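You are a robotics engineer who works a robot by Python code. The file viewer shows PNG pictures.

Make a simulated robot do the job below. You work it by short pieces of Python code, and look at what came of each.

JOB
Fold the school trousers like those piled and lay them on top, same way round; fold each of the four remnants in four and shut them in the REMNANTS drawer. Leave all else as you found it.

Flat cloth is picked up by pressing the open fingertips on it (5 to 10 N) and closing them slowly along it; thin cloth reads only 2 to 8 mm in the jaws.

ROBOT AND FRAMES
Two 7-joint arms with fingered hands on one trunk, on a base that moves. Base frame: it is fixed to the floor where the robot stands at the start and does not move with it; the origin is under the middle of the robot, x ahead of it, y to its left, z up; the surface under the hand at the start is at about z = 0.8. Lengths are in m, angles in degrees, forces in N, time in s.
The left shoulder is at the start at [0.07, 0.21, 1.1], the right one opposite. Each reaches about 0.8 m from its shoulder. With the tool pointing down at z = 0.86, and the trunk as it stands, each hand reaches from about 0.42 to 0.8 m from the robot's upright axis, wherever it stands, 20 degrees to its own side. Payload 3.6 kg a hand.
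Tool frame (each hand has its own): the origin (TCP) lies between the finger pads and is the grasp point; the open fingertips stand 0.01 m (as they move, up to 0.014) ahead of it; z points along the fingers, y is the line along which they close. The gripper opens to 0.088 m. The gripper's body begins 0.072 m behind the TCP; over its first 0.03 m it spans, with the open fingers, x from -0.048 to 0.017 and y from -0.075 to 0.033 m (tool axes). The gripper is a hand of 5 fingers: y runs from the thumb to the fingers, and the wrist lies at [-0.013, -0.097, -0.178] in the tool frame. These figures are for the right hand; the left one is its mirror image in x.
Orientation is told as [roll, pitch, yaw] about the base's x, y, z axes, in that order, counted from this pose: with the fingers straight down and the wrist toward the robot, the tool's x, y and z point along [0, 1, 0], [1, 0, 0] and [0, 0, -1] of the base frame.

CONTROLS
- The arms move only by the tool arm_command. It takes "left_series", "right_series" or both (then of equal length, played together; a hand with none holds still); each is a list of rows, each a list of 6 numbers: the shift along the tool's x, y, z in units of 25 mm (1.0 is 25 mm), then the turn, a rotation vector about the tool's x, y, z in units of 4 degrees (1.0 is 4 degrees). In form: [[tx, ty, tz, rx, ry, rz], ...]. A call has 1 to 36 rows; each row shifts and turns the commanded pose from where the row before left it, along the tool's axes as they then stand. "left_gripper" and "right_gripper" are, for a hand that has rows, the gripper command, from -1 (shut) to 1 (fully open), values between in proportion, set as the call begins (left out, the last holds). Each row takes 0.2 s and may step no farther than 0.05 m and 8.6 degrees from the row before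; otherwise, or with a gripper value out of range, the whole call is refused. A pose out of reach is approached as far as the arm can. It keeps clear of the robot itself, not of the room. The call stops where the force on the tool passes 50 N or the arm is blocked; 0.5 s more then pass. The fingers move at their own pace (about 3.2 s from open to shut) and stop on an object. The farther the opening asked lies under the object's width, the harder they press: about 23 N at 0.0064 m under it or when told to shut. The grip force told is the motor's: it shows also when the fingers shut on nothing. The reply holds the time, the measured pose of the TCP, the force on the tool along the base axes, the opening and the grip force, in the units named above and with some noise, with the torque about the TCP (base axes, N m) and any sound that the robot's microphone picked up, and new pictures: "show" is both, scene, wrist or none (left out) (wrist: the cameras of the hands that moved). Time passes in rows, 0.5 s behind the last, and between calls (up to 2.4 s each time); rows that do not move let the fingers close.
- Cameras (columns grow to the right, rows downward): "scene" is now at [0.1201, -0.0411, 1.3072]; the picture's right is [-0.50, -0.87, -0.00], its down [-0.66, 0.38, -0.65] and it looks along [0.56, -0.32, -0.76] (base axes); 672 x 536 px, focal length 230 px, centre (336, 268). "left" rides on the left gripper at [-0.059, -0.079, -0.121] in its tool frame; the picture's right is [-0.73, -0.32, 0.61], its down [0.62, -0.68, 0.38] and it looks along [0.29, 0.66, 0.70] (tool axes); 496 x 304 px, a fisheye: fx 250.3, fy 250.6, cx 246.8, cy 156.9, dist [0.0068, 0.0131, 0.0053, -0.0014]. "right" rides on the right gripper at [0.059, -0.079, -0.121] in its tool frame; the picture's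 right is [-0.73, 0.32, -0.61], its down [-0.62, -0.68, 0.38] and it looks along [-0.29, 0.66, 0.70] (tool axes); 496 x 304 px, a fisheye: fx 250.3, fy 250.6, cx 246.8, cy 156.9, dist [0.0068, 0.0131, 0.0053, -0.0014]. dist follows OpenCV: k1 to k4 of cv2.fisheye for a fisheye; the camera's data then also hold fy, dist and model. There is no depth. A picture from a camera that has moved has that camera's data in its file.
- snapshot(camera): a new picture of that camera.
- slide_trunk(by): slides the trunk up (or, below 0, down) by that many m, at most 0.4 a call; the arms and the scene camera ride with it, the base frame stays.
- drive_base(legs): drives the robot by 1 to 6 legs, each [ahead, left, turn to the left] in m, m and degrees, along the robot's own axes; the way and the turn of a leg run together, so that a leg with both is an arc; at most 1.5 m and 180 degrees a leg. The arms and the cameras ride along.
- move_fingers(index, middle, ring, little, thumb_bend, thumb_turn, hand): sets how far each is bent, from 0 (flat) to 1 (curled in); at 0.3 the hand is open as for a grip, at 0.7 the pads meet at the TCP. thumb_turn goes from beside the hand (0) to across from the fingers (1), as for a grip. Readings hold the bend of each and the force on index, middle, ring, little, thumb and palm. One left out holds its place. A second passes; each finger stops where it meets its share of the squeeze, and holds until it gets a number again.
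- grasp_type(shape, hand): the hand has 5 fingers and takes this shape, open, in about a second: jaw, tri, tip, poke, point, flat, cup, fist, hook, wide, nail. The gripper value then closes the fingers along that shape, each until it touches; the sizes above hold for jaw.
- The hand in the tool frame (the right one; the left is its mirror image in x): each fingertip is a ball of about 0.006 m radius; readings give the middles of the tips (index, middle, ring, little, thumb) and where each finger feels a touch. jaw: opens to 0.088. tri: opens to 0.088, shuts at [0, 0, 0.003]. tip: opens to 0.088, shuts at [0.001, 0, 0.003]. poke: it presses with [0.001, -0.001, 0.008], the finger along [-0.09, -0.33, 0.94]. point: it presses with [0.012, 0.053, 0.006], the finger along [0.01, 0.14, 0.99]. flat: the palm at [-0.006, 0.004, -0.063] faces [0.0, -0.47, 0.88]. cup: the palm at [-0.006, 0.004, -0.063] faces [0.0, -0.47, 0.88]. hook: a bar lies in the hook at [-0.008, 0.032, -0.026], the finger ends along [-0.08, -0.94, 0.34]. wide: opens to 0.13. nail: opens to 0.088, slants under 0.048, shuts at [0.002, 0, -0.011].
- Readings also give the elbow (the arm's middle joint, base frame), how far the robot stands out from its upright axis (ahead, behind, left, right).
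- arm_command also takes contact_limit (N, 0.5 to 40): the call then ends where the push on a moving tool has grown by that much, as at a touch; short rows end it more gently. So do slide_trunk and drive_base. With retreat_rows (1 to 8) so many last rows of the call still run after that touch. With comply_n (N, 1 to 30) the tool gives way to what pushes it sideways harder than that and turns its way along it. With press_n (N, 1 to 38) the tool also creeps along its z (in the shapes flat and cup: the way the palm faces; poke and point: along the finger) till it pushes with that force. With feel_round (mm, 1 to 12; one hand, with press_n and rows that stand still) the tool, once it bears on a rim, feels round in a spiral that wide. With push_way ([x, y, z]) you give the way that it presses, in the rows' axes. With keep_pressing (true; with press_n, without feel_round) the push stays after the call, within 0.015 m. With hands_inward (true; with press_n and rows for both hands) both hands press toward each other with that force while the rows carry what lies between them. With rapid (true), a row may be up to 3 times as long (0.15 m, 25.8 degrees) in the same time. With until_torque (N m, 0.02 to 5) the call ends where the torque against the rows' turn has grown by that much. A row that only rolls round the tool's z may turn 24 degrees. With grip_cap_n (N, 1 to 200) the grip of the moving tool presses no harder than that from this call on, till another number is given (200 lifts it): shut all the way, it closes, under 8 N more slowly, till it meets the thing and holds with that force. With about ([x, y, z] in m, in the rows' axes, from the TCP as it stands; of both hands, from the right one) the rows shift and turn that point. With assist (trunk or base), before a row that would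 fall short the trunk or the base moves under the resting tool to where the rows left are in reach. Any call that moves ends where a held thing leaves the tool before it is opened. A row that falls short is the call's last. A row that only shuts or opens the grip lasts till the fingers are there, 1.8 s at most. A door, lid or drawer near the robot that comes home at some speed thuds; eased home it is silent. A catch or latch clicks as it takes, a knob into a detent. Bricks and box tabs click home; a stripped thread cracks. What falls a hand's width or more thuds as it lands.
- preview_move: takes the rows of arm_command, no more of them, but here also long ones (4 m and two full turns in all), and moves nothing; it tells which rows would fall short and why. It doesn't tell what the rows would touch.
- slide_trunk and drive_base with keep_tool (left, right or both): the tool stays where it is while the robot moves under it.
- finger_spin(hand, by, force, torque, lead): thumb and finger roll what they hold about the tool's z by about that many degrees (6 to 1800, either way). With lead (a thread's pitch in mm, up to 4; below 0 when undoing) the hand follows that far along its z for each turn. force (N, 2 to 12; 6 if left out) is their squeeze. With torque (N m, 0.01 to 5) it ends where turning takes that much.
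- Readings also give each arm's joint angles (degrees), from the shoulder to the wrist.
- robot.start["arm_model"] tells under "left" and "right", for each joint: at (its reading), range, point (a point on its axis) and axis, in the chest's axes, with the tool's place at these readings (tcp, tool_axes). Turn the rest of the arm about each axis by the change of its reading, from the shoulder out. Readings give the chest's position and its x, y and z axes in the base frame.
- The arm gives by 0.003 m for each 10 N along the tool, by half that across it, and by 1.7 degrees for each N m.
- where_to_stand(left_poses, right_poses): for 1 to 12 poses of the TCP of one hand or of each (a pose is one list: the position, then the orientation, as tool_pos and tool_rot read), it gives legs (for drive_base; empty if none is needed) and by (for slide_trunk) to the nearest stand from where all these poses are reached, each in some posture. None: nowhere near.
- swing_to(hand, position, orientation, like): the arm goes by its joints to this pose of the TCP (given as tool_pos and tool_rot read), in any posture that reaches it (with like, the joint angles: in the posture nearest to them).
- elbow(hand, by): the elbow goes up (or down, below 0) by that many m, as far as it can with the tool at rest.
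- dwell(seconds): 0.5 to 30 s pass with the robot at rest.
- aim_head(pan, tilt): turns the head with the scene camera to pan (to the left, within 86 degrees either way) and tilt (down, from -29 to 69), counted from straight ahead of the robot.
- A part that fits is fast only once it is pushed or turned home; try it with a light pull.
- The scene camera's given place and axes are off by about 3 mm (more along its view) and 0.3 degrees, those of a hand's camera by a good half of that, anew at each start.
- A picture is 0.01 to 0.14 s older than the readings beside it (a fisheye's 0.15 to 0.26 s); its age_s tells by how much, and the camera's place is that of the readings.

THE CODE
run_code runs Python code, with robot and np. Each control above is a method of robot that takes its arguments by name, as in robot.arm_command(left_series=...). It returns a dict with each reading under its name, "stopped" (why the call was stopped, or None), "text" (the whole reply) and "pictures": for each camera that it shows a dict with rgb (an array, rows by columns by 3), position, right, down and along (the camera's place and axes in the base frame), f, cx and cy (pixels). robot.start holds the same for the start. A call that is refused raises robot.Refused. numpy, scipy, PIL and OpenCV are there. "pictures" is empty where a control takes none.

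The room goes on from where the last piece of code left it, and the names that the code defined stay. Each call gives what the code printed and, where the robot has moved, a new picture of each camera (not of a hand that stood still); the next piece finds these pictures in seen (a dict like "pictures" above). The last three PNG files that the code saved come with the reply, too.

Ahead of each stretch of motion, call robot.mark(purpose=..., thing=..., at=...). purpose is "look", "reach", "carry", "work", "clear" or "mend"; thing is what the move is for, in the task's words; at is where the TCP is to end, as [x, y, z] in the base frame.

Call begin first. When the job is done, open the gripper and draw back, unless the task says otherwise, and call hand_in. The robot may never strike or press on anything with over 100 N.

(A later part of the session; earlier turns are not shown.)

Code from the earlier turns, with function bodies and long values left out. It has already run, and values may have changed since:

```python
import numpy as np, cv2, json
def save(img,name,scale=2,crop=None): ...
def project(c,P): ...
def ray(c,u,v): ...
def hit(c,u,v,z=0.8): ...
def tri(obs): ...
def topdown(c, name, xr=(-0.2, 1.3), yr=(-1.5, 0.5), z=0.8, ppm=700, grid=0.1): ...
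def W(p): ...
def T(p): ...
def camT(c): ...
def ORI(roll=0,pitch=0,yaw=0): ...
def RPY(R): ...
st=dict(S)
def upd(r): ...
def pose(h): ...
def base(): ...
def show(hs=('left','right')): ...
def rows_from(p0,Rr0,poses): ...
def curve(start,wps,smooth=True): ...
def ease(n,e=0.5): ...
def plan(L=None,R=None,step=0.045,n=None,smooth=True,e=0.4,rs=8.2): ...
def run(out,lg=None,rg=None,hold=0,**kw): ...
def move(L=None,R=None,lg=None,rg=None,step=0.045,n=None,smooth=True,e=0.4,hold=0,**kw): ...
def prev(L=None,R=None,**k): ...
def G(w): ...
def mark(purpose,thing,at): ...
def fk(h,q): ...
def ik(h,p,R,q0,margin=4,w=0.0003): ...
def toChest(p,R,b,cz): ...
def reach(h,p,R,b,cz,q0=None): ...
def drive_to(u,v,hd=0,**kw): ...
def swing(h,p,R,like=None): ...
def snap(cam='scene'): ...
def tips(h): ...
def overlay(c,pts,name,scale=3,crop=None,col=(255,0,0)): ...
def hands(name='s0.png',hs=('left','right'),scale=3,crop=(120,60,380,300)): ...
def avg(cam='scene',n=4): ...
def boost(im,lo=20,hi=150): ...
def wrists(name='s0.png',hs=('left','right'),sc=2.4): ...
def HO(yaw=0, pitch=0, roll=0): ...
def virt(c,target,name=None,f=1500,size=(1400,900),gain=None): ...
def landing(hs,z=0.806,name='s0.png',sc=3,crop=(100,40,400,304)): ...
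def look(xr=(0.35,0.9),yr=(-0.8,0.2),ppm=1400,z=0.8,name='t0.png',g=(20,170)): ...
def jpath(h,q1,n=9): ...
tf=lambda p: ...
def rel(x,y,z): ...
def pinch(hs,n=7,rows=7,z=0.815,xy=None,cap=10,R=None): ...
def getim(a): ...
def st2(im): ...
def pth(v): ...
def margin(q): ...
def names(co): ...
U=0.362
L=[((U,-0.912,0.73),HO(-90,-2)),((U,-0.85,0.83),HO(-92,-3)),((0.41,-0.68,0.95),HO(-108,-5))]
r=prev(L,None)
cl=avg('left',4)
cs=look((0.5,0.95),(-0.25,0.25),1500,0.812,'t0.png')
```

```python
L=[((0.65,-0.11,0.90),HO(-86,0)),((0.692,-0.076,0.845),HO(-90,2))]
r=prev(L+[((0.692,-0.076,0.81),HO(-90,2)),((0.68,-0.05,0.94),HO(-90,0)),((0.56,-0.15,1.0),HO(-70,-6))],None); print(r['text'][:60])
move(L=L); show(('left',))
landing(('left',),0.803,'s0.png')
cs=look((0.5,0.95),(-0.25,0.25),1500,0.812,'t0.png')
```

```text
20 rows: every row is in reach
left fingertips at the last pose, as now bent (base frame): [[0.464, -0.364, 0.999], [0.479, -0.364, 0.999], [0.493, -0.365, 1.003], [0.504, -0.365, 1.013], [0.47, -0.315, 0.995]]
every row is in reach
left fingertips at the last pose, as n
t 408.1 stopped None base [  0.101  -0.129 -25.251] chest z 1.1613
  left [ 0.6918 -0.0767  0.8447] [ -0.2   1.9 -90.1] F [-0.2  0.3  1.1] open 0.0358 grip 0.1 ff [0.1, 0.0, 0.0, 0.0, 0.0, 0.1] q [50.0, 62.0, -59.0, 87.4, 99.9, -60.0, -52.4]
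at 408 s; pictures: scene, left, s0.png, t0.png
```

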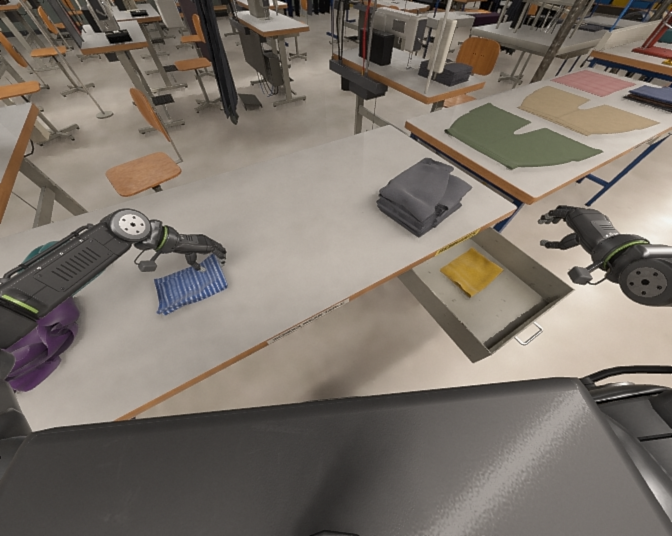

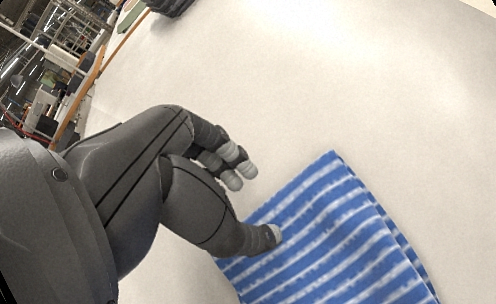

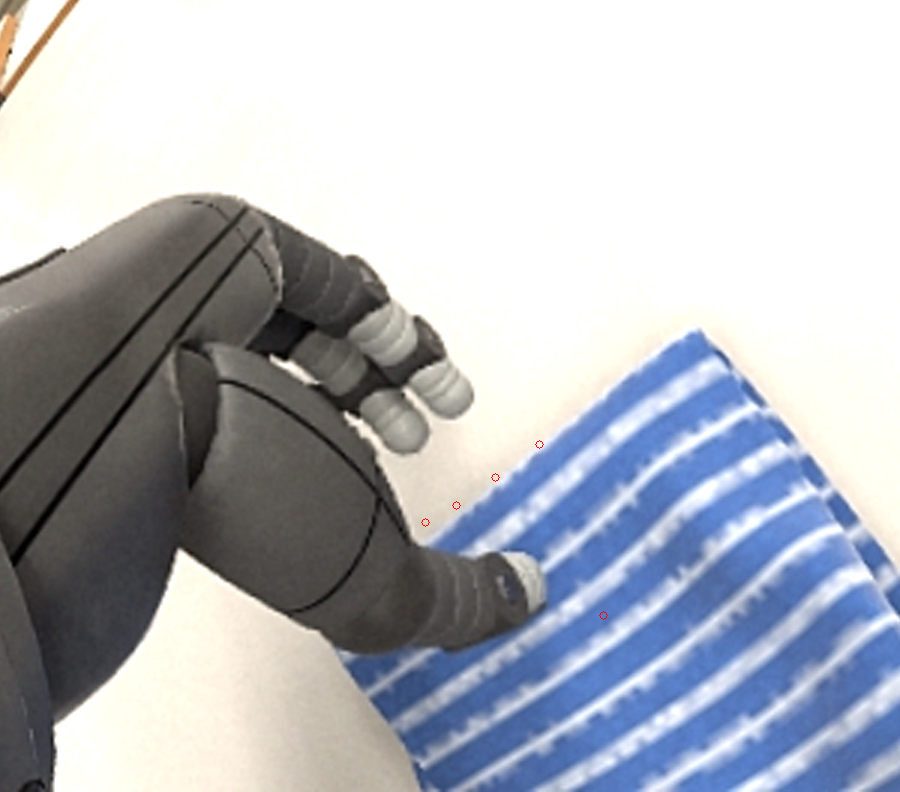

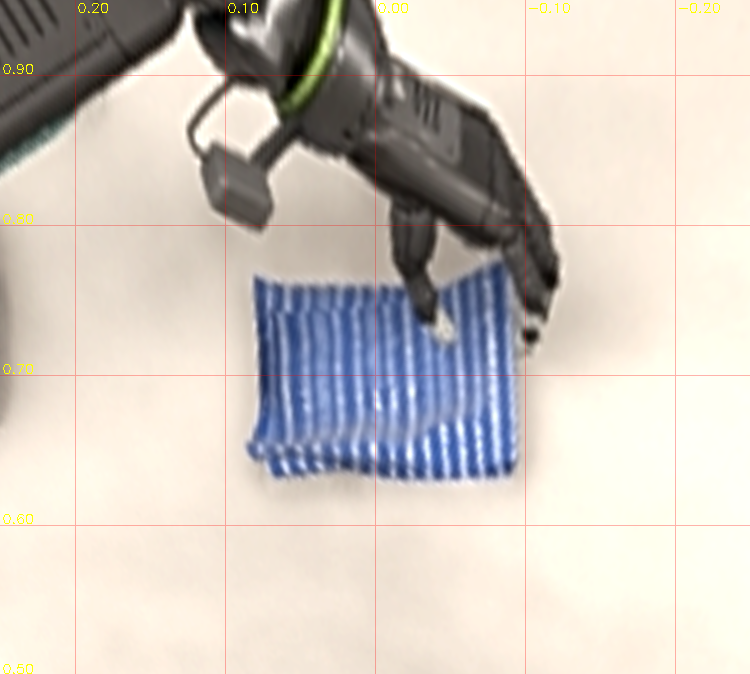

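```python
pinch(('left',),n=8,rows=8,z=0.817,xy={'left':(0.692,-0.0755)},cap=13)
mark('carry','blue remnant',(0.22,-0.924,0.686))
move(L=[((0.692,-0.073,0.84),HO(-90,1)),((0.69,-0.052,0.90),HO(-90,0))],step=0.022); print(st['left_fingertips'],st['left_grasp_force'])
L=[((0.683,-0.04,0.96),HO(-88,-3)),((0.64,-0.09,1.0),HO(-76,-8)),((0.565,-0.22,1.0),HO(-54,-12))]
r=prev(L,None); print(r['text'][:60])
if st['left_grasp_force']>9 and 'every row' in r['text']:
    move(L=L,step=0.03); show(('left',))
wrists('w.png',('left',))
cs=avg(); virt(cs,pose('left')[0]-[0,0,0.08],'v2.png',f=1800,size=(1000,900),gain=(20,170));
```

```text
shut left [ 0.6923 -0.0754  0.8115] [0.6, 0.9, 7.8] 0.0 13.6 [[-0.0054, -0.0012, 0.0027], [0.0081, 0.0005, 0.0034]] [0.0, -0.0139, 0.0033]
[[-0.0054, -0.0012, 0.0027], [0.0081, 0.0005, 0.0034], [0.0232, -0.0019, 0.0002], [0.0358, -0.0002, -0.0093], [0.0005, -0.0142, 0.0023]] 13.0
9 rows: every row is in reach
left fingertips at the last pose, as now bent (base frame): [[0.445, -0.408, 0.998], [0.458, -0.406, 0.997], [0.471, -0.399, 0.999], [0.484, -0.396, 1.01], [0.446, -0.394, 0.995]]
every row is in reach
left fingertips at the last pose, as n
t 418.6 stopped None base [  0.101  -0.129 -25.251] chest z 1.1621
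  left [ 0.5647 -0.2208  1.0003] [  0.1 -12.3 -54.2] F [0.  0.4 0. ] open 0.0 grip 12.9 ff [0.0, 0.0, 0.0, 0.0, 0.0, 0.0] q [57.6, 56.6, -55.7, 135.9, 48.3, -70.2, 44.8]
at 419 s; pictures: scene, left, w.png, v2.png
```

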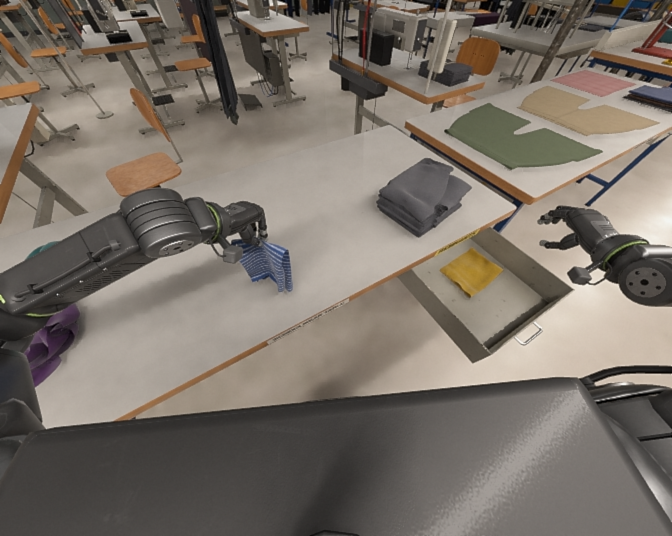

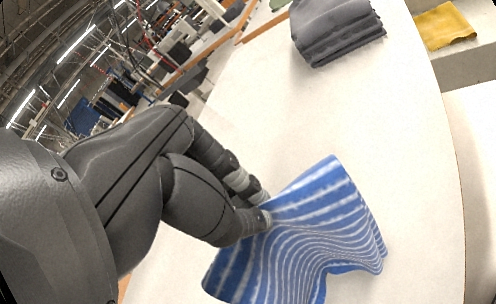

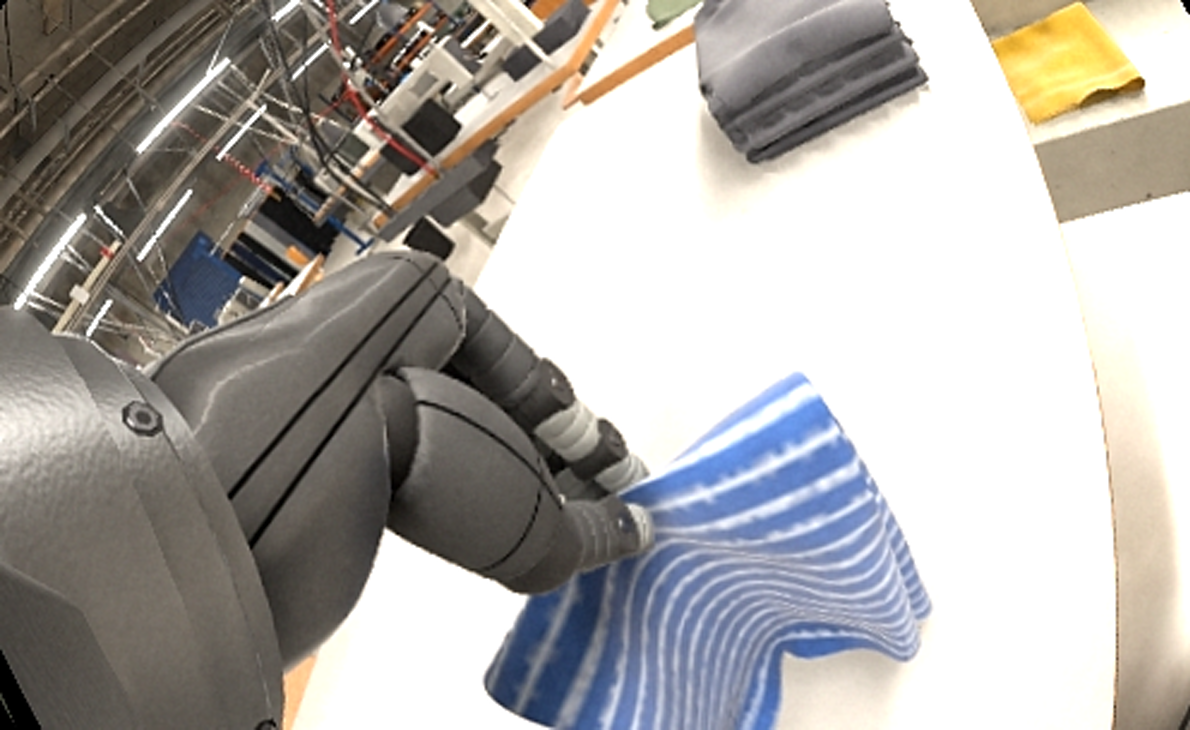

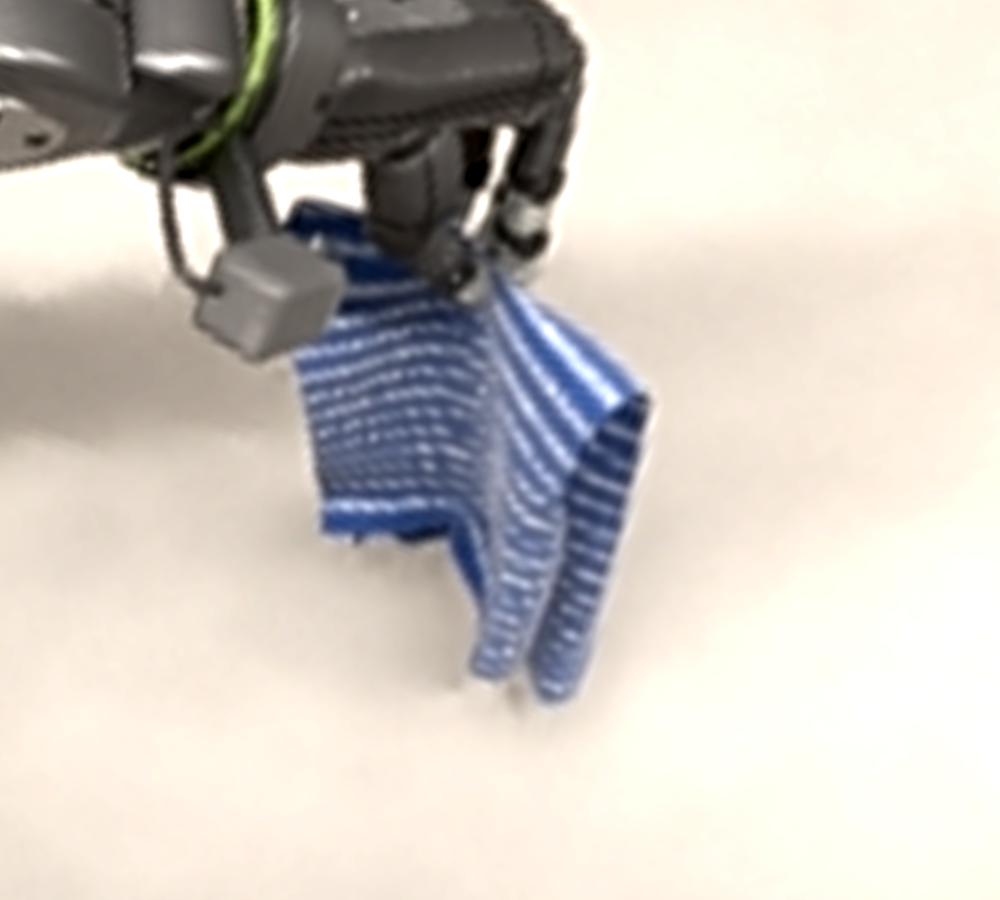

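```python
drive_to(-0.04,-0.37,-62); show(('left','right'))
cs=avg(); vs=virt(cs,np.array([0.30,-0.80,0.72]),'v2.png',f=1400,size=(1200,1000),gain=(20,170));
cl=avg('left',4); wrists('w.png',('left',))
```

```text
t 422.1 stopped None base [-4.3000e-02 -3.7500e-01 -6.1951e+01] chest z 1.1621
  left [ 0.2781 -0.7227  1.0001] [  0.1 -12.1 -90.8] F [0.1 0.4 0. ] open 0.0 grip 12.9 ff [0.0, 0.0, 0.0, 0.0, 0.1, 0.1] q [57.6, 56.4, -55.7, 135.8, 48.2, -70.6, 45.0]
  right [-0.2706 -0.9724  1.0006] [ -0.3 -35.1 -66.9] F [ 0.2  0.4 -1.3] open 0.0319 grip 0.1 ff [0.0, 0.1, 0.0, 0.0, 0.0, 0.0] q [-8.7, 134.5, -51.0, 125.6, 121.3, 50.1, -0.9]
at 424 s; pictures: scene, right, left, v2.png, w.png
```

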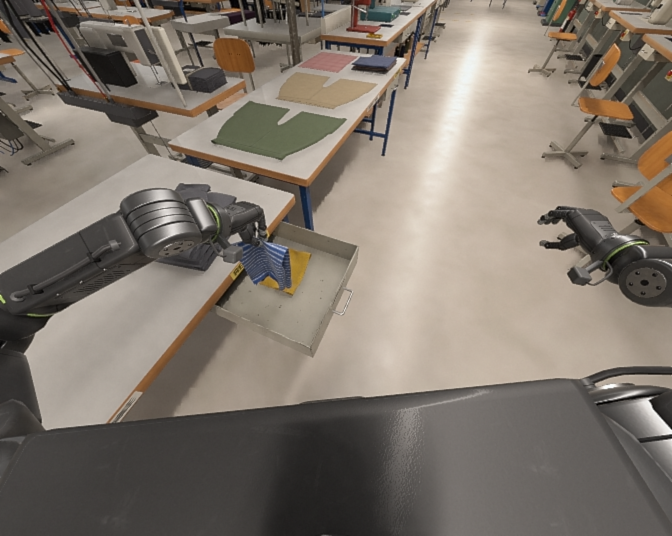

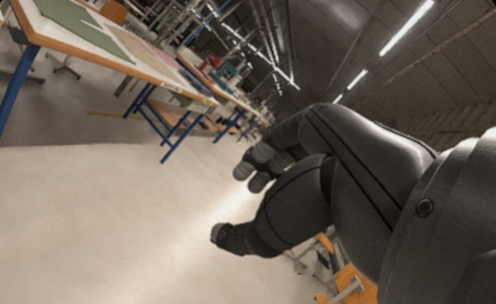

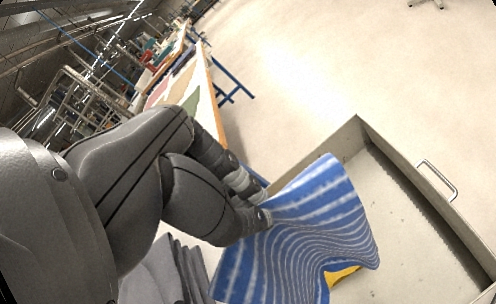

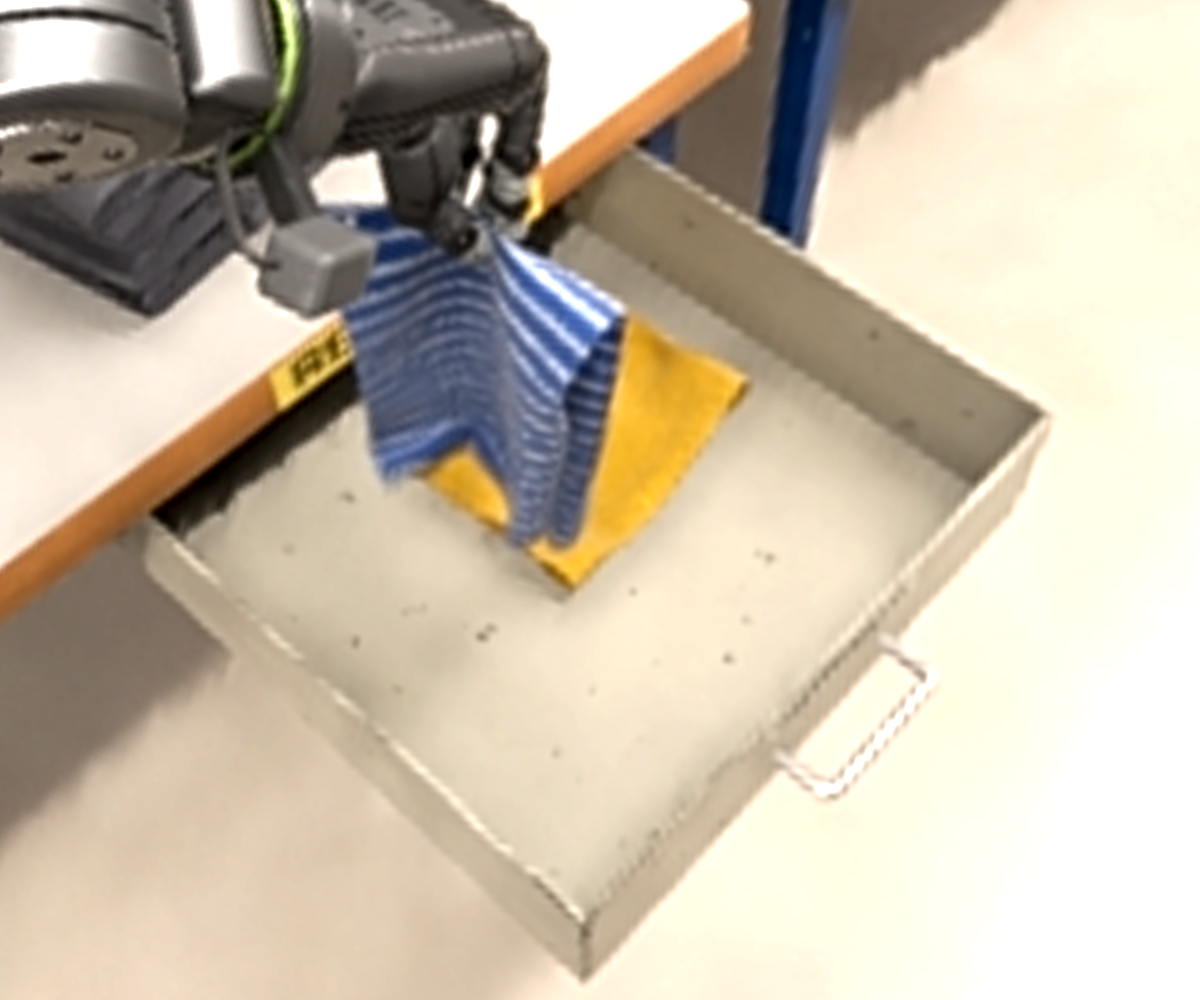

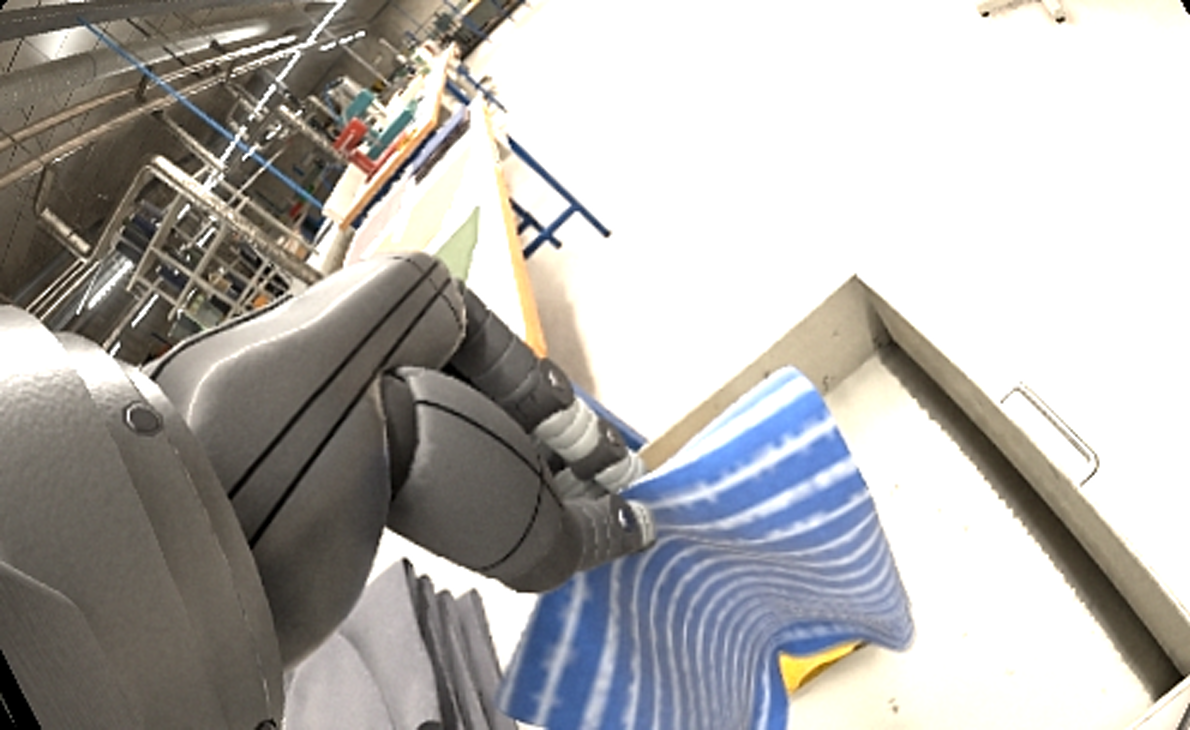

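```python
print('FR top',tri([(cl,856/2.4,276/2.4),(vs,1048,413)]))
for nm,p in (('FR',(1048,413)),('FL',(585,925)),('BL',(150,515))): print(nm,hit(vs,*p,0.758).round(3))
for nm,p in (('y near-left',(572,590)),('y near-right',(748,385))): print(nm,hit(vs,*p,0.678).round(3))
```

```text
FR top (array([ 0.14194096, -0.9859147 ,  0.75596369]), [array([-1. , -0.6]), array([-1.1,  4.2])])
FR [ 0.143 -0.987  0.758]
FL [ 0.138 -0.615  0.758]
BL [ 0.447 -0.618  0.758]
y near-left [ 0.289 -0.765  0.678]
y near-right [ 0.309 -0.946  0.678]
at 424 s; pictures: none, as the robot has not moved
```

```python
U=0.219
L=[((U+0.02,-0.728,0.93),HO(-90,-8)),((U,-0.745,0.86),HO(-90,-5)),((U,-0.805,0.812),HO(-90,-4)),((U,-0.87,0.757),HO(-90,-3)),((U,-0.915,0.705),HO(-90,-2))]
r=prev(L+[((U,-0.926,0.686),HO(-90,-2))],None,step=0.025); print(r['text'][:60])
if 'every row' in r['text']:
    move(L=L,step=0.022); show(('left',))
    move(L=[((U,-0.926,0.686),HO(-90,-2))],step=0.008,contact_limit=4); show(('left',))
    wrists('w.png',('left',))
    cs=avg(); vs=virt(cs,np.array([0.28,-0.83,0.70]),'v2.png',f=1800,size=(1200,1000),gain=(20,170));
```

```text
22 rows: every row is in reach
left fingertips at the last pose, as now bent (base frame): [[-0.128, -0.94, 0.684], [-0.117, -0.946, 0.683], [-0.102, -0.949, 0.686], [-0.09, -0.956, 0.696], [-0.12, -0.931, 0.683]]
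every row is in reach
left fingertips at the last pose, as n
t 429.7 stopped None base [-4.3000e-02 -3.7500e-01 -6.1951e+01] chest z 1.1622
  left [ 0.2196 -0.9153  0.7049] [ -0.1  -2.  -90.2] F [0.3 0.7 0.9] open 0.0 grip 13.0 ff [0.0, 0.0, 0.0, 0.1, 0.0, 0.0] q [49.8, 7.9, -73.5, 56.0, 32.7, -39.5, 29.6]
t 431.3 stopped None base [-4.3000e-02 -3.7500e-01 -6.1951e+01] chest z 1.1622
  left [ 0.2187 -0.9259  0.6855] [ -0.1  -2.1 -90.2] F [0.3 0.  0.9] open 0.0 grip 12.7 ff [0.1, 0.0, 0.1, 0.0, 0.0, 0.1] q [50.1, 2.9, -73.7, 45.3, 35.3, -34.1, 25.4]
at 431 s; pictures: scene, left, w.png, v2.png
```

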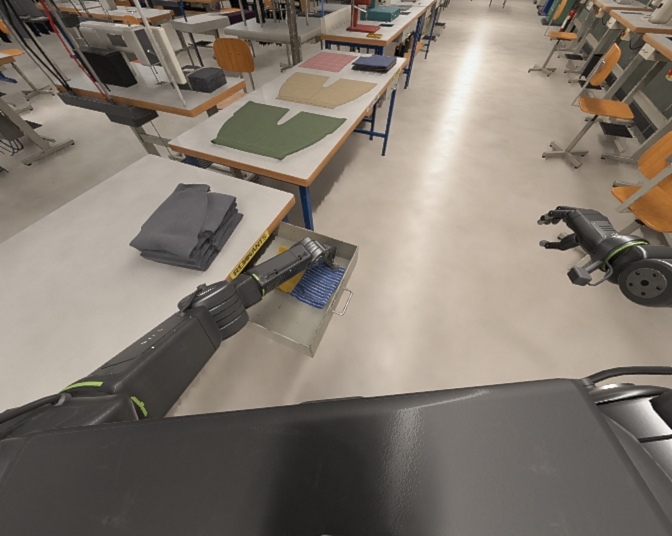

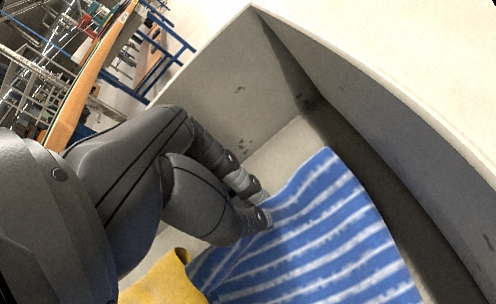

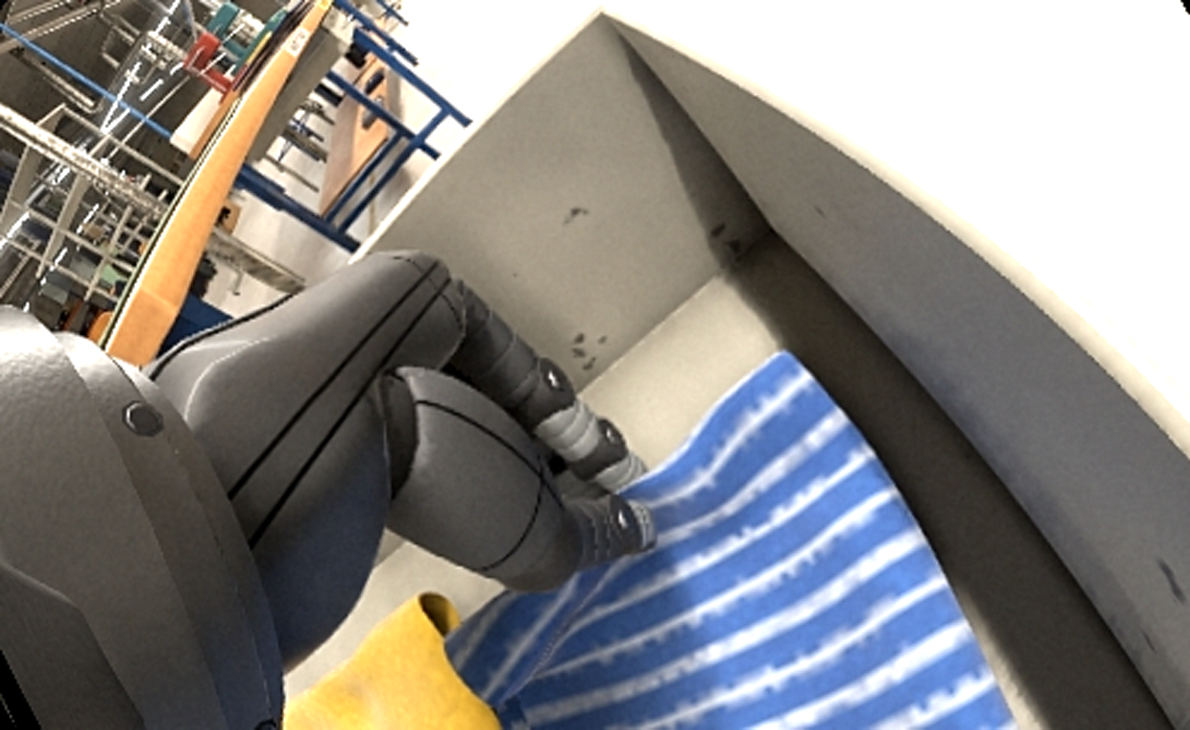

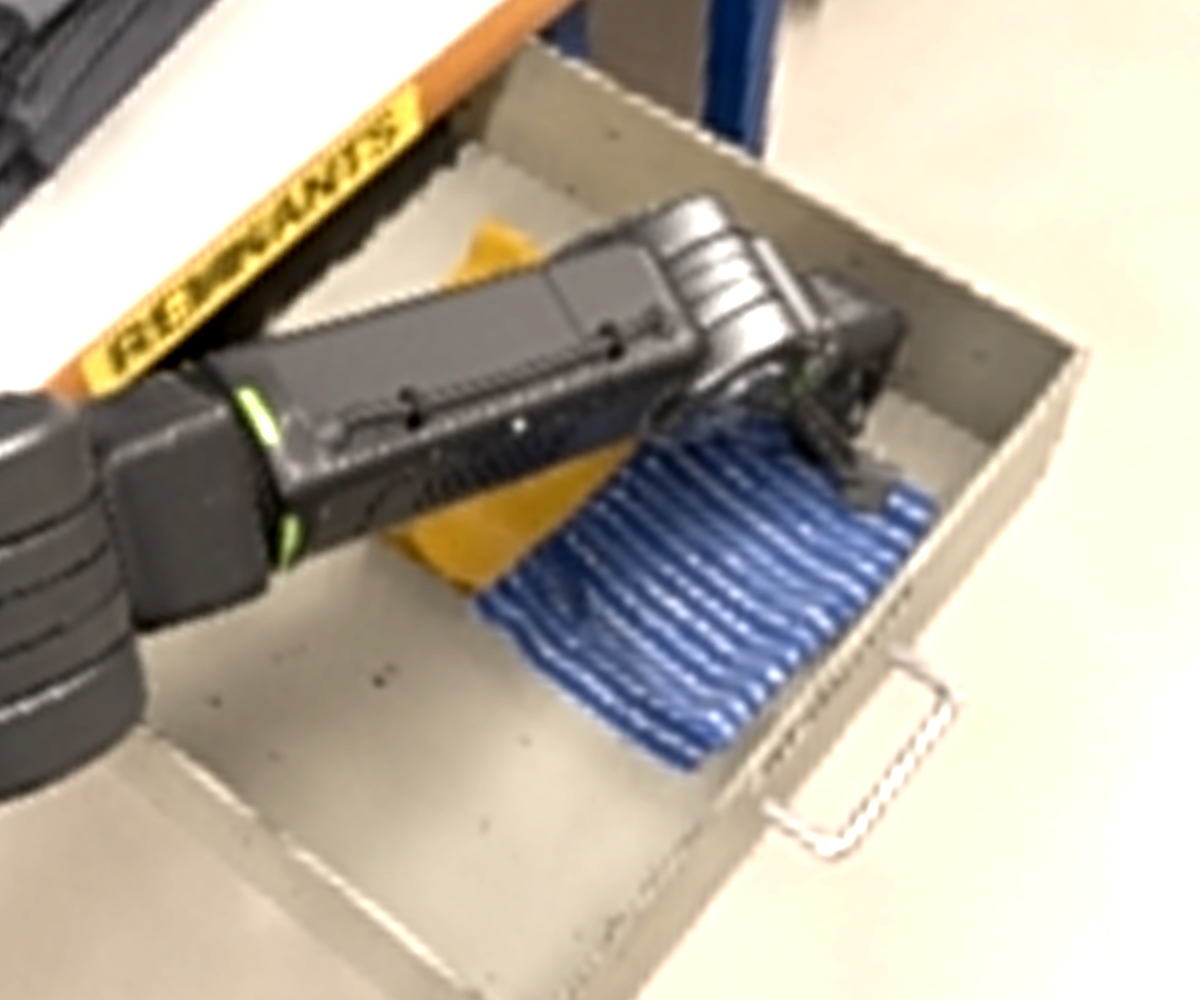

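```python
mark('clear','blue remnant',(0.40,-0.62,0.97))
move(L=[((U,-0.923,0.693),HO(-90,-2))],n=5,lg=G(0.036))
L=[((U+0.002,-0.914,0.73),HO(-90,-2)),((U+0.03,-0.85,0.84),HO(-90,-4)),((0.40,-0.63,0.97),HO(-80,-12))]
r=prev(L,None); print(r['text'][:60])
move(L=L); show(('left',))
cs=avg(); vs=virt(cs,np.array([0.30,-0.83,0.70]),'v2.png',f=1800,size=(1200,1000),gain=(20,170));
cl=avg('left',4); virt(cl,np.array([0.29,-0.84,0.68]),'v.png',f=1300,size=(1000,800),gain=(20,230));
```

```text
13 rows: every row is in reach
left fingertips at the last pose, as now bent (base frame): [[0.14, -0.754, 0.972], [0.155, -0.756, 0.973], [0.168, -0.758, 0.975], [0.181, -0.76, 0.987], [0.155, -0.707, 0.964]]
every row is in reach
left fingertips at the last pose, as n
t 435.8 stopped None base [-4.3000e-02 -3.7500e-01 -6.1951e+01] chest z 1.1617
  left [ 0.4008 -0.6301  0.9714] [  0.2 -12.  -80.1] F [-0.3 -0.2  0.4] open 0.0356 grip 0.0 ff [0.0, 0.0, 0.0, 0.1, 0.0, 0.0] q [48.1, 90.2, -56.6, 137.8, 51.0, -44.2, 45.3]
at 436 s; pictures: scene, left, v2.png, v.png
```

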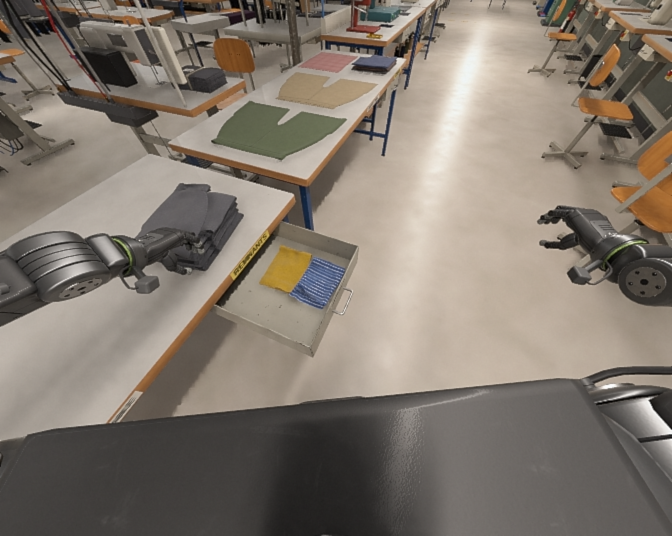

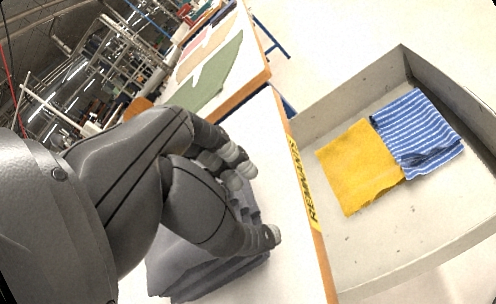

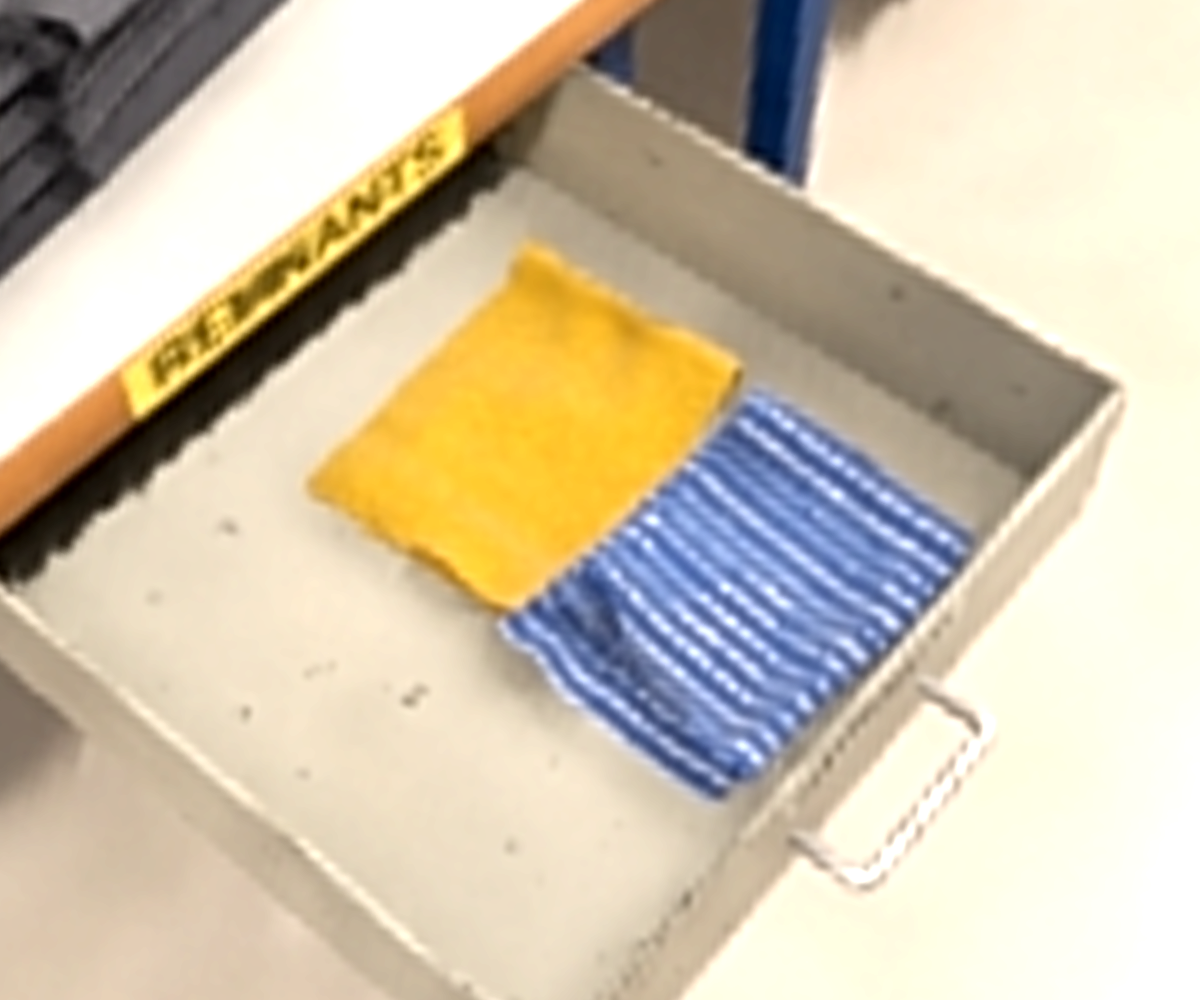

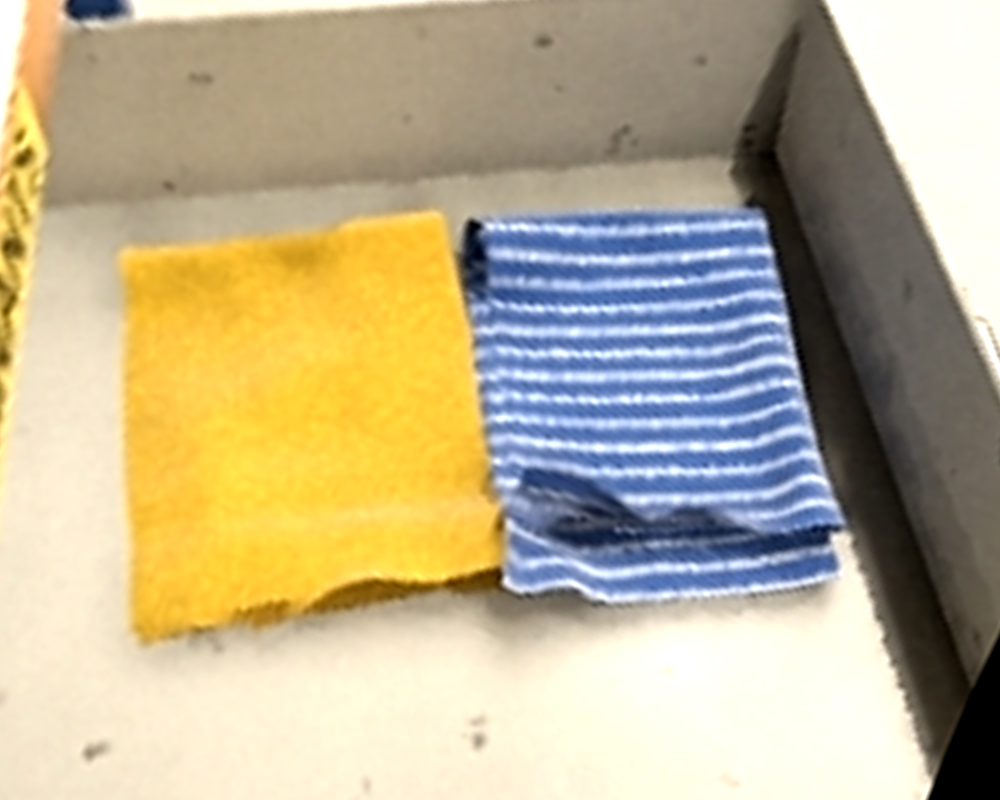

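```python
vl=virt(cl,np.array([0.29,-0.84,0.68]),None,f=1300,size=(1000,800))
print(tri([(vl,523,470),(vs,590,568)]))
print(tri([(vl,505,587),(vs,503,625)]))
print(tri([(vl,838,577),(vs,722,800)]))
print(tri([(vl,845,528),(vs,755,775)]))
cl=avg('left',12); vz=virt(cl,np.array([0.23,-0.785,0.68]),'v.png',f=3000,size=(1100,700),gain=(10,220));
cs=avg('scene',12); vy=virt(cs,np.array([0.23,-0.785,0.68]),'v2.png',f=4000,size=(1000,800),gain=(10,170));
```

```text
(array([ 0.28614324, -0.80587549,  0.68404476]), [array([-1.7, -3.8]), array([-0.9,  3.3])])
(array([ 0.29796959, -0.76067846,  0.68047956]), [array([-1.5, -4.1]), array([-1.2,  3.2])])
(array([ 0.17729438, -0.76142185,  0.66426589]), [array([-2.7, -7.3]), array([-2.7,  6. ])])
(array([ 0.17190245, -0.77670974,  0.67158915]), [array([-2.5, -6.4]), array([-2.3,  5.4])])
at 436 s; pictures: v.png, v2.png
```

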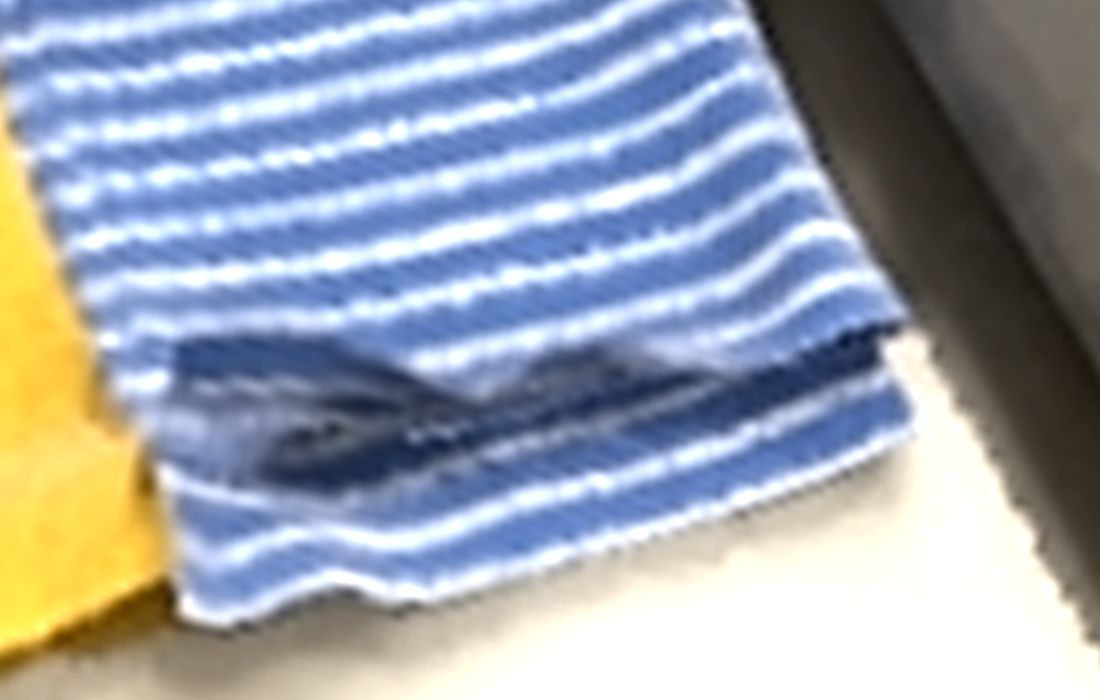

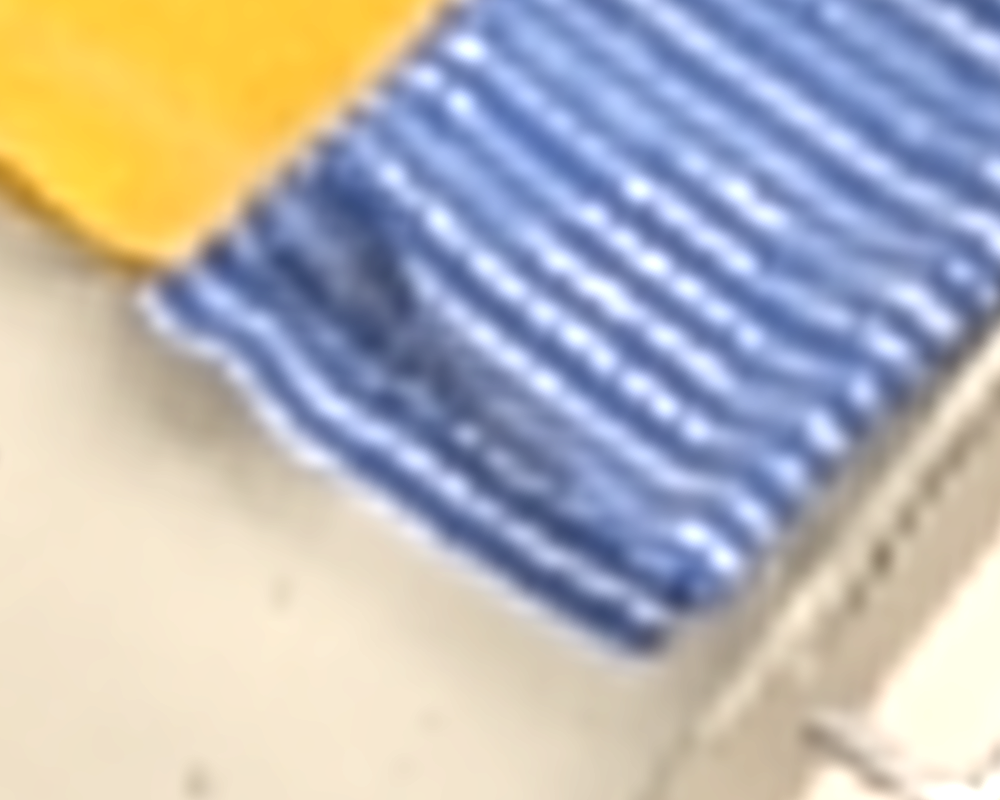

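```python
mark('mend','blue remnant: smooth the turned-back corner',(0.262,-0.74,0.69))
Rb=HO(-90,10)
L=[((0.31,-0.74,0.85),HO(-88,0)),((0.265,-0.797,0.75),Rb),((0.262,-0.802,0.712),Rb)]
L2=[((0.262,-0.795,0.696),Rb),((0.262,-0.77,0.694),Rb),((0.262,-0.742,0.693),Rb)]
r=prev(L+L2,None,step=0.03); print(r['text'][:60])
if 'every row' in r['text']:
    move(L=L,lg=G(0.05)); show(('left',))
    landing(('left',),0.68,'s0.png')
```

```text
18 rows: every row is in reach
left fingertips at the last pose, as now bent (base frame): [[-0.033, -0.805, 0.685], [-0.019, -0.811, 0.686], [-0.007, -0.816, 0.688], [0.004, -0.824, 0.698], [-0.011, -0.762, 0.696]]
every row is in reach
left fingertips at the last pose, as n
t 438.4 stopped None base [-4.3000e-02 -3.7500e-01 -6.1951e+01] chest z 1.1628
  left [ 0.2607 -0.8014  0.7124] [  0.1  10.  -89.9] F [1.2 0.3 1.2] open 0.049 grip 0.0 ff [0.0, 0.0, 0.0, 0.0, 0.0, 0.0] q [46.3, 26.7, -73.5, 83.3, 38.4, -56.7, 31.2]
at 438 s; pictures: scene, left, s0.png
```

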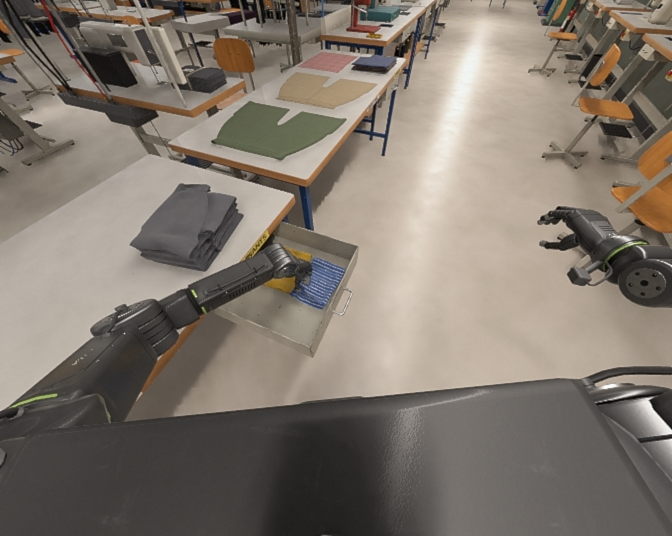

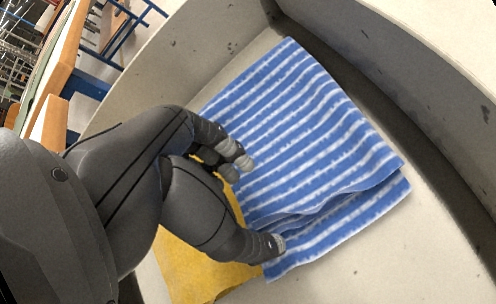

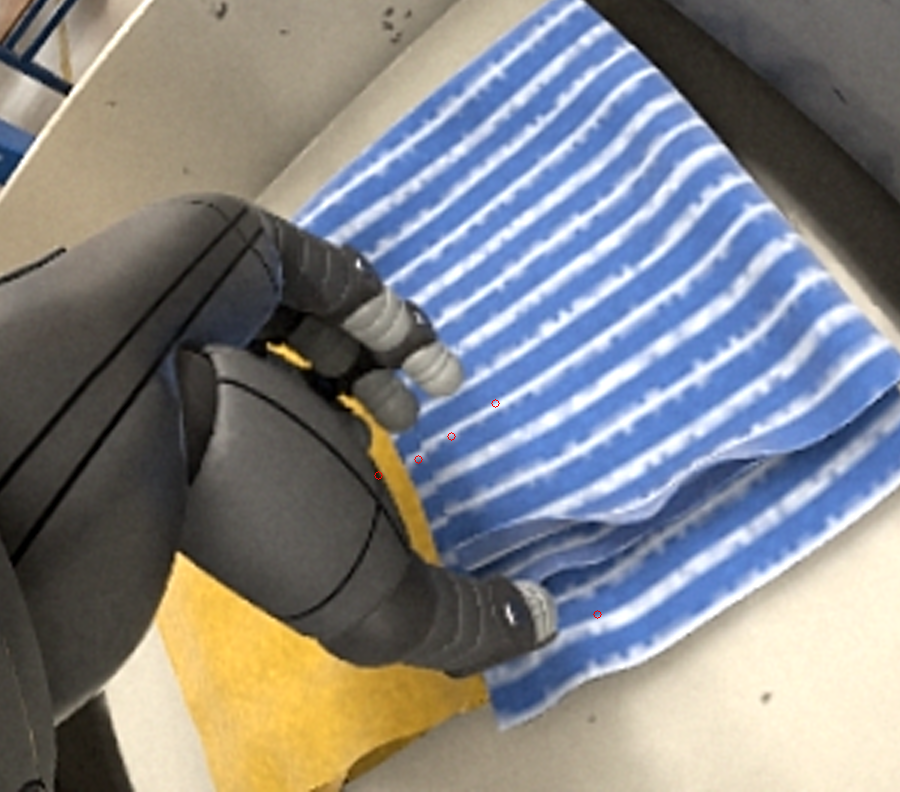

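```python
move(L=[((0.26,-0.795,0.697),Rb),((0.26,-0.77,0.695),Rb),((0.26,-0.75,0.694),Rb)],step=0.011)
move(L=[((0.26,-0.749,0.680),Rb)],step=0.005,smooth=False,contact_limit=3.5); show(('left',))
wrists('w.png',('left',))
mark('clear','blue remnant',(0.40,-0.63,0.97))
pp=pose('left')[0]
move(L=[((0.26,-0.748,0.72),Rb),((0.30,-0.72,0.85),HO(-88,0)),((0.40,-0.63,0.97),HO(-80,-12))]); show(('left',))
cl=avg('left',8); vz=virt(cl,np.array([0.27,-0.81,0.68]),'v.png',f=1900,size=(1100,700),gain=(10,220));
```

```text
t 441.9 stopped None base [-4.3000e-02 -3.7500e-01 -6.1951e+01] chest z 1.1618
  left [ 0.2599 -0.7493  0.68  ] [ -0.3   9.8 -90.5] F [0.9 0.2 1.8] open 0.049 grip 0.0 ff [0.0, 0.0, 0.1, 0.1, 0.1, 0.0] q [40.5, 33.0, -75.4, 90.4, 33.3, -53.0, 35.4]
t 444.5 stopped None base [-4.3000e-02 -3.7500e-01 -6.1951e+01] chest z 1.1626
  left [ 0.4003 -0.6321  0.9707] [ -0.2 -11.6 -79.7] F [-0.5 -0.1  0.3] open 0.049 grip 0.0 ff [0.0, 0.0, 0.1, 0.1, 0.1, 0.1] q [44.7, 89.4, -53.0, 137.5, 51.1, -45.1, 45.5]
at 445 s; pictures: scene, left, w.png, v.png
```

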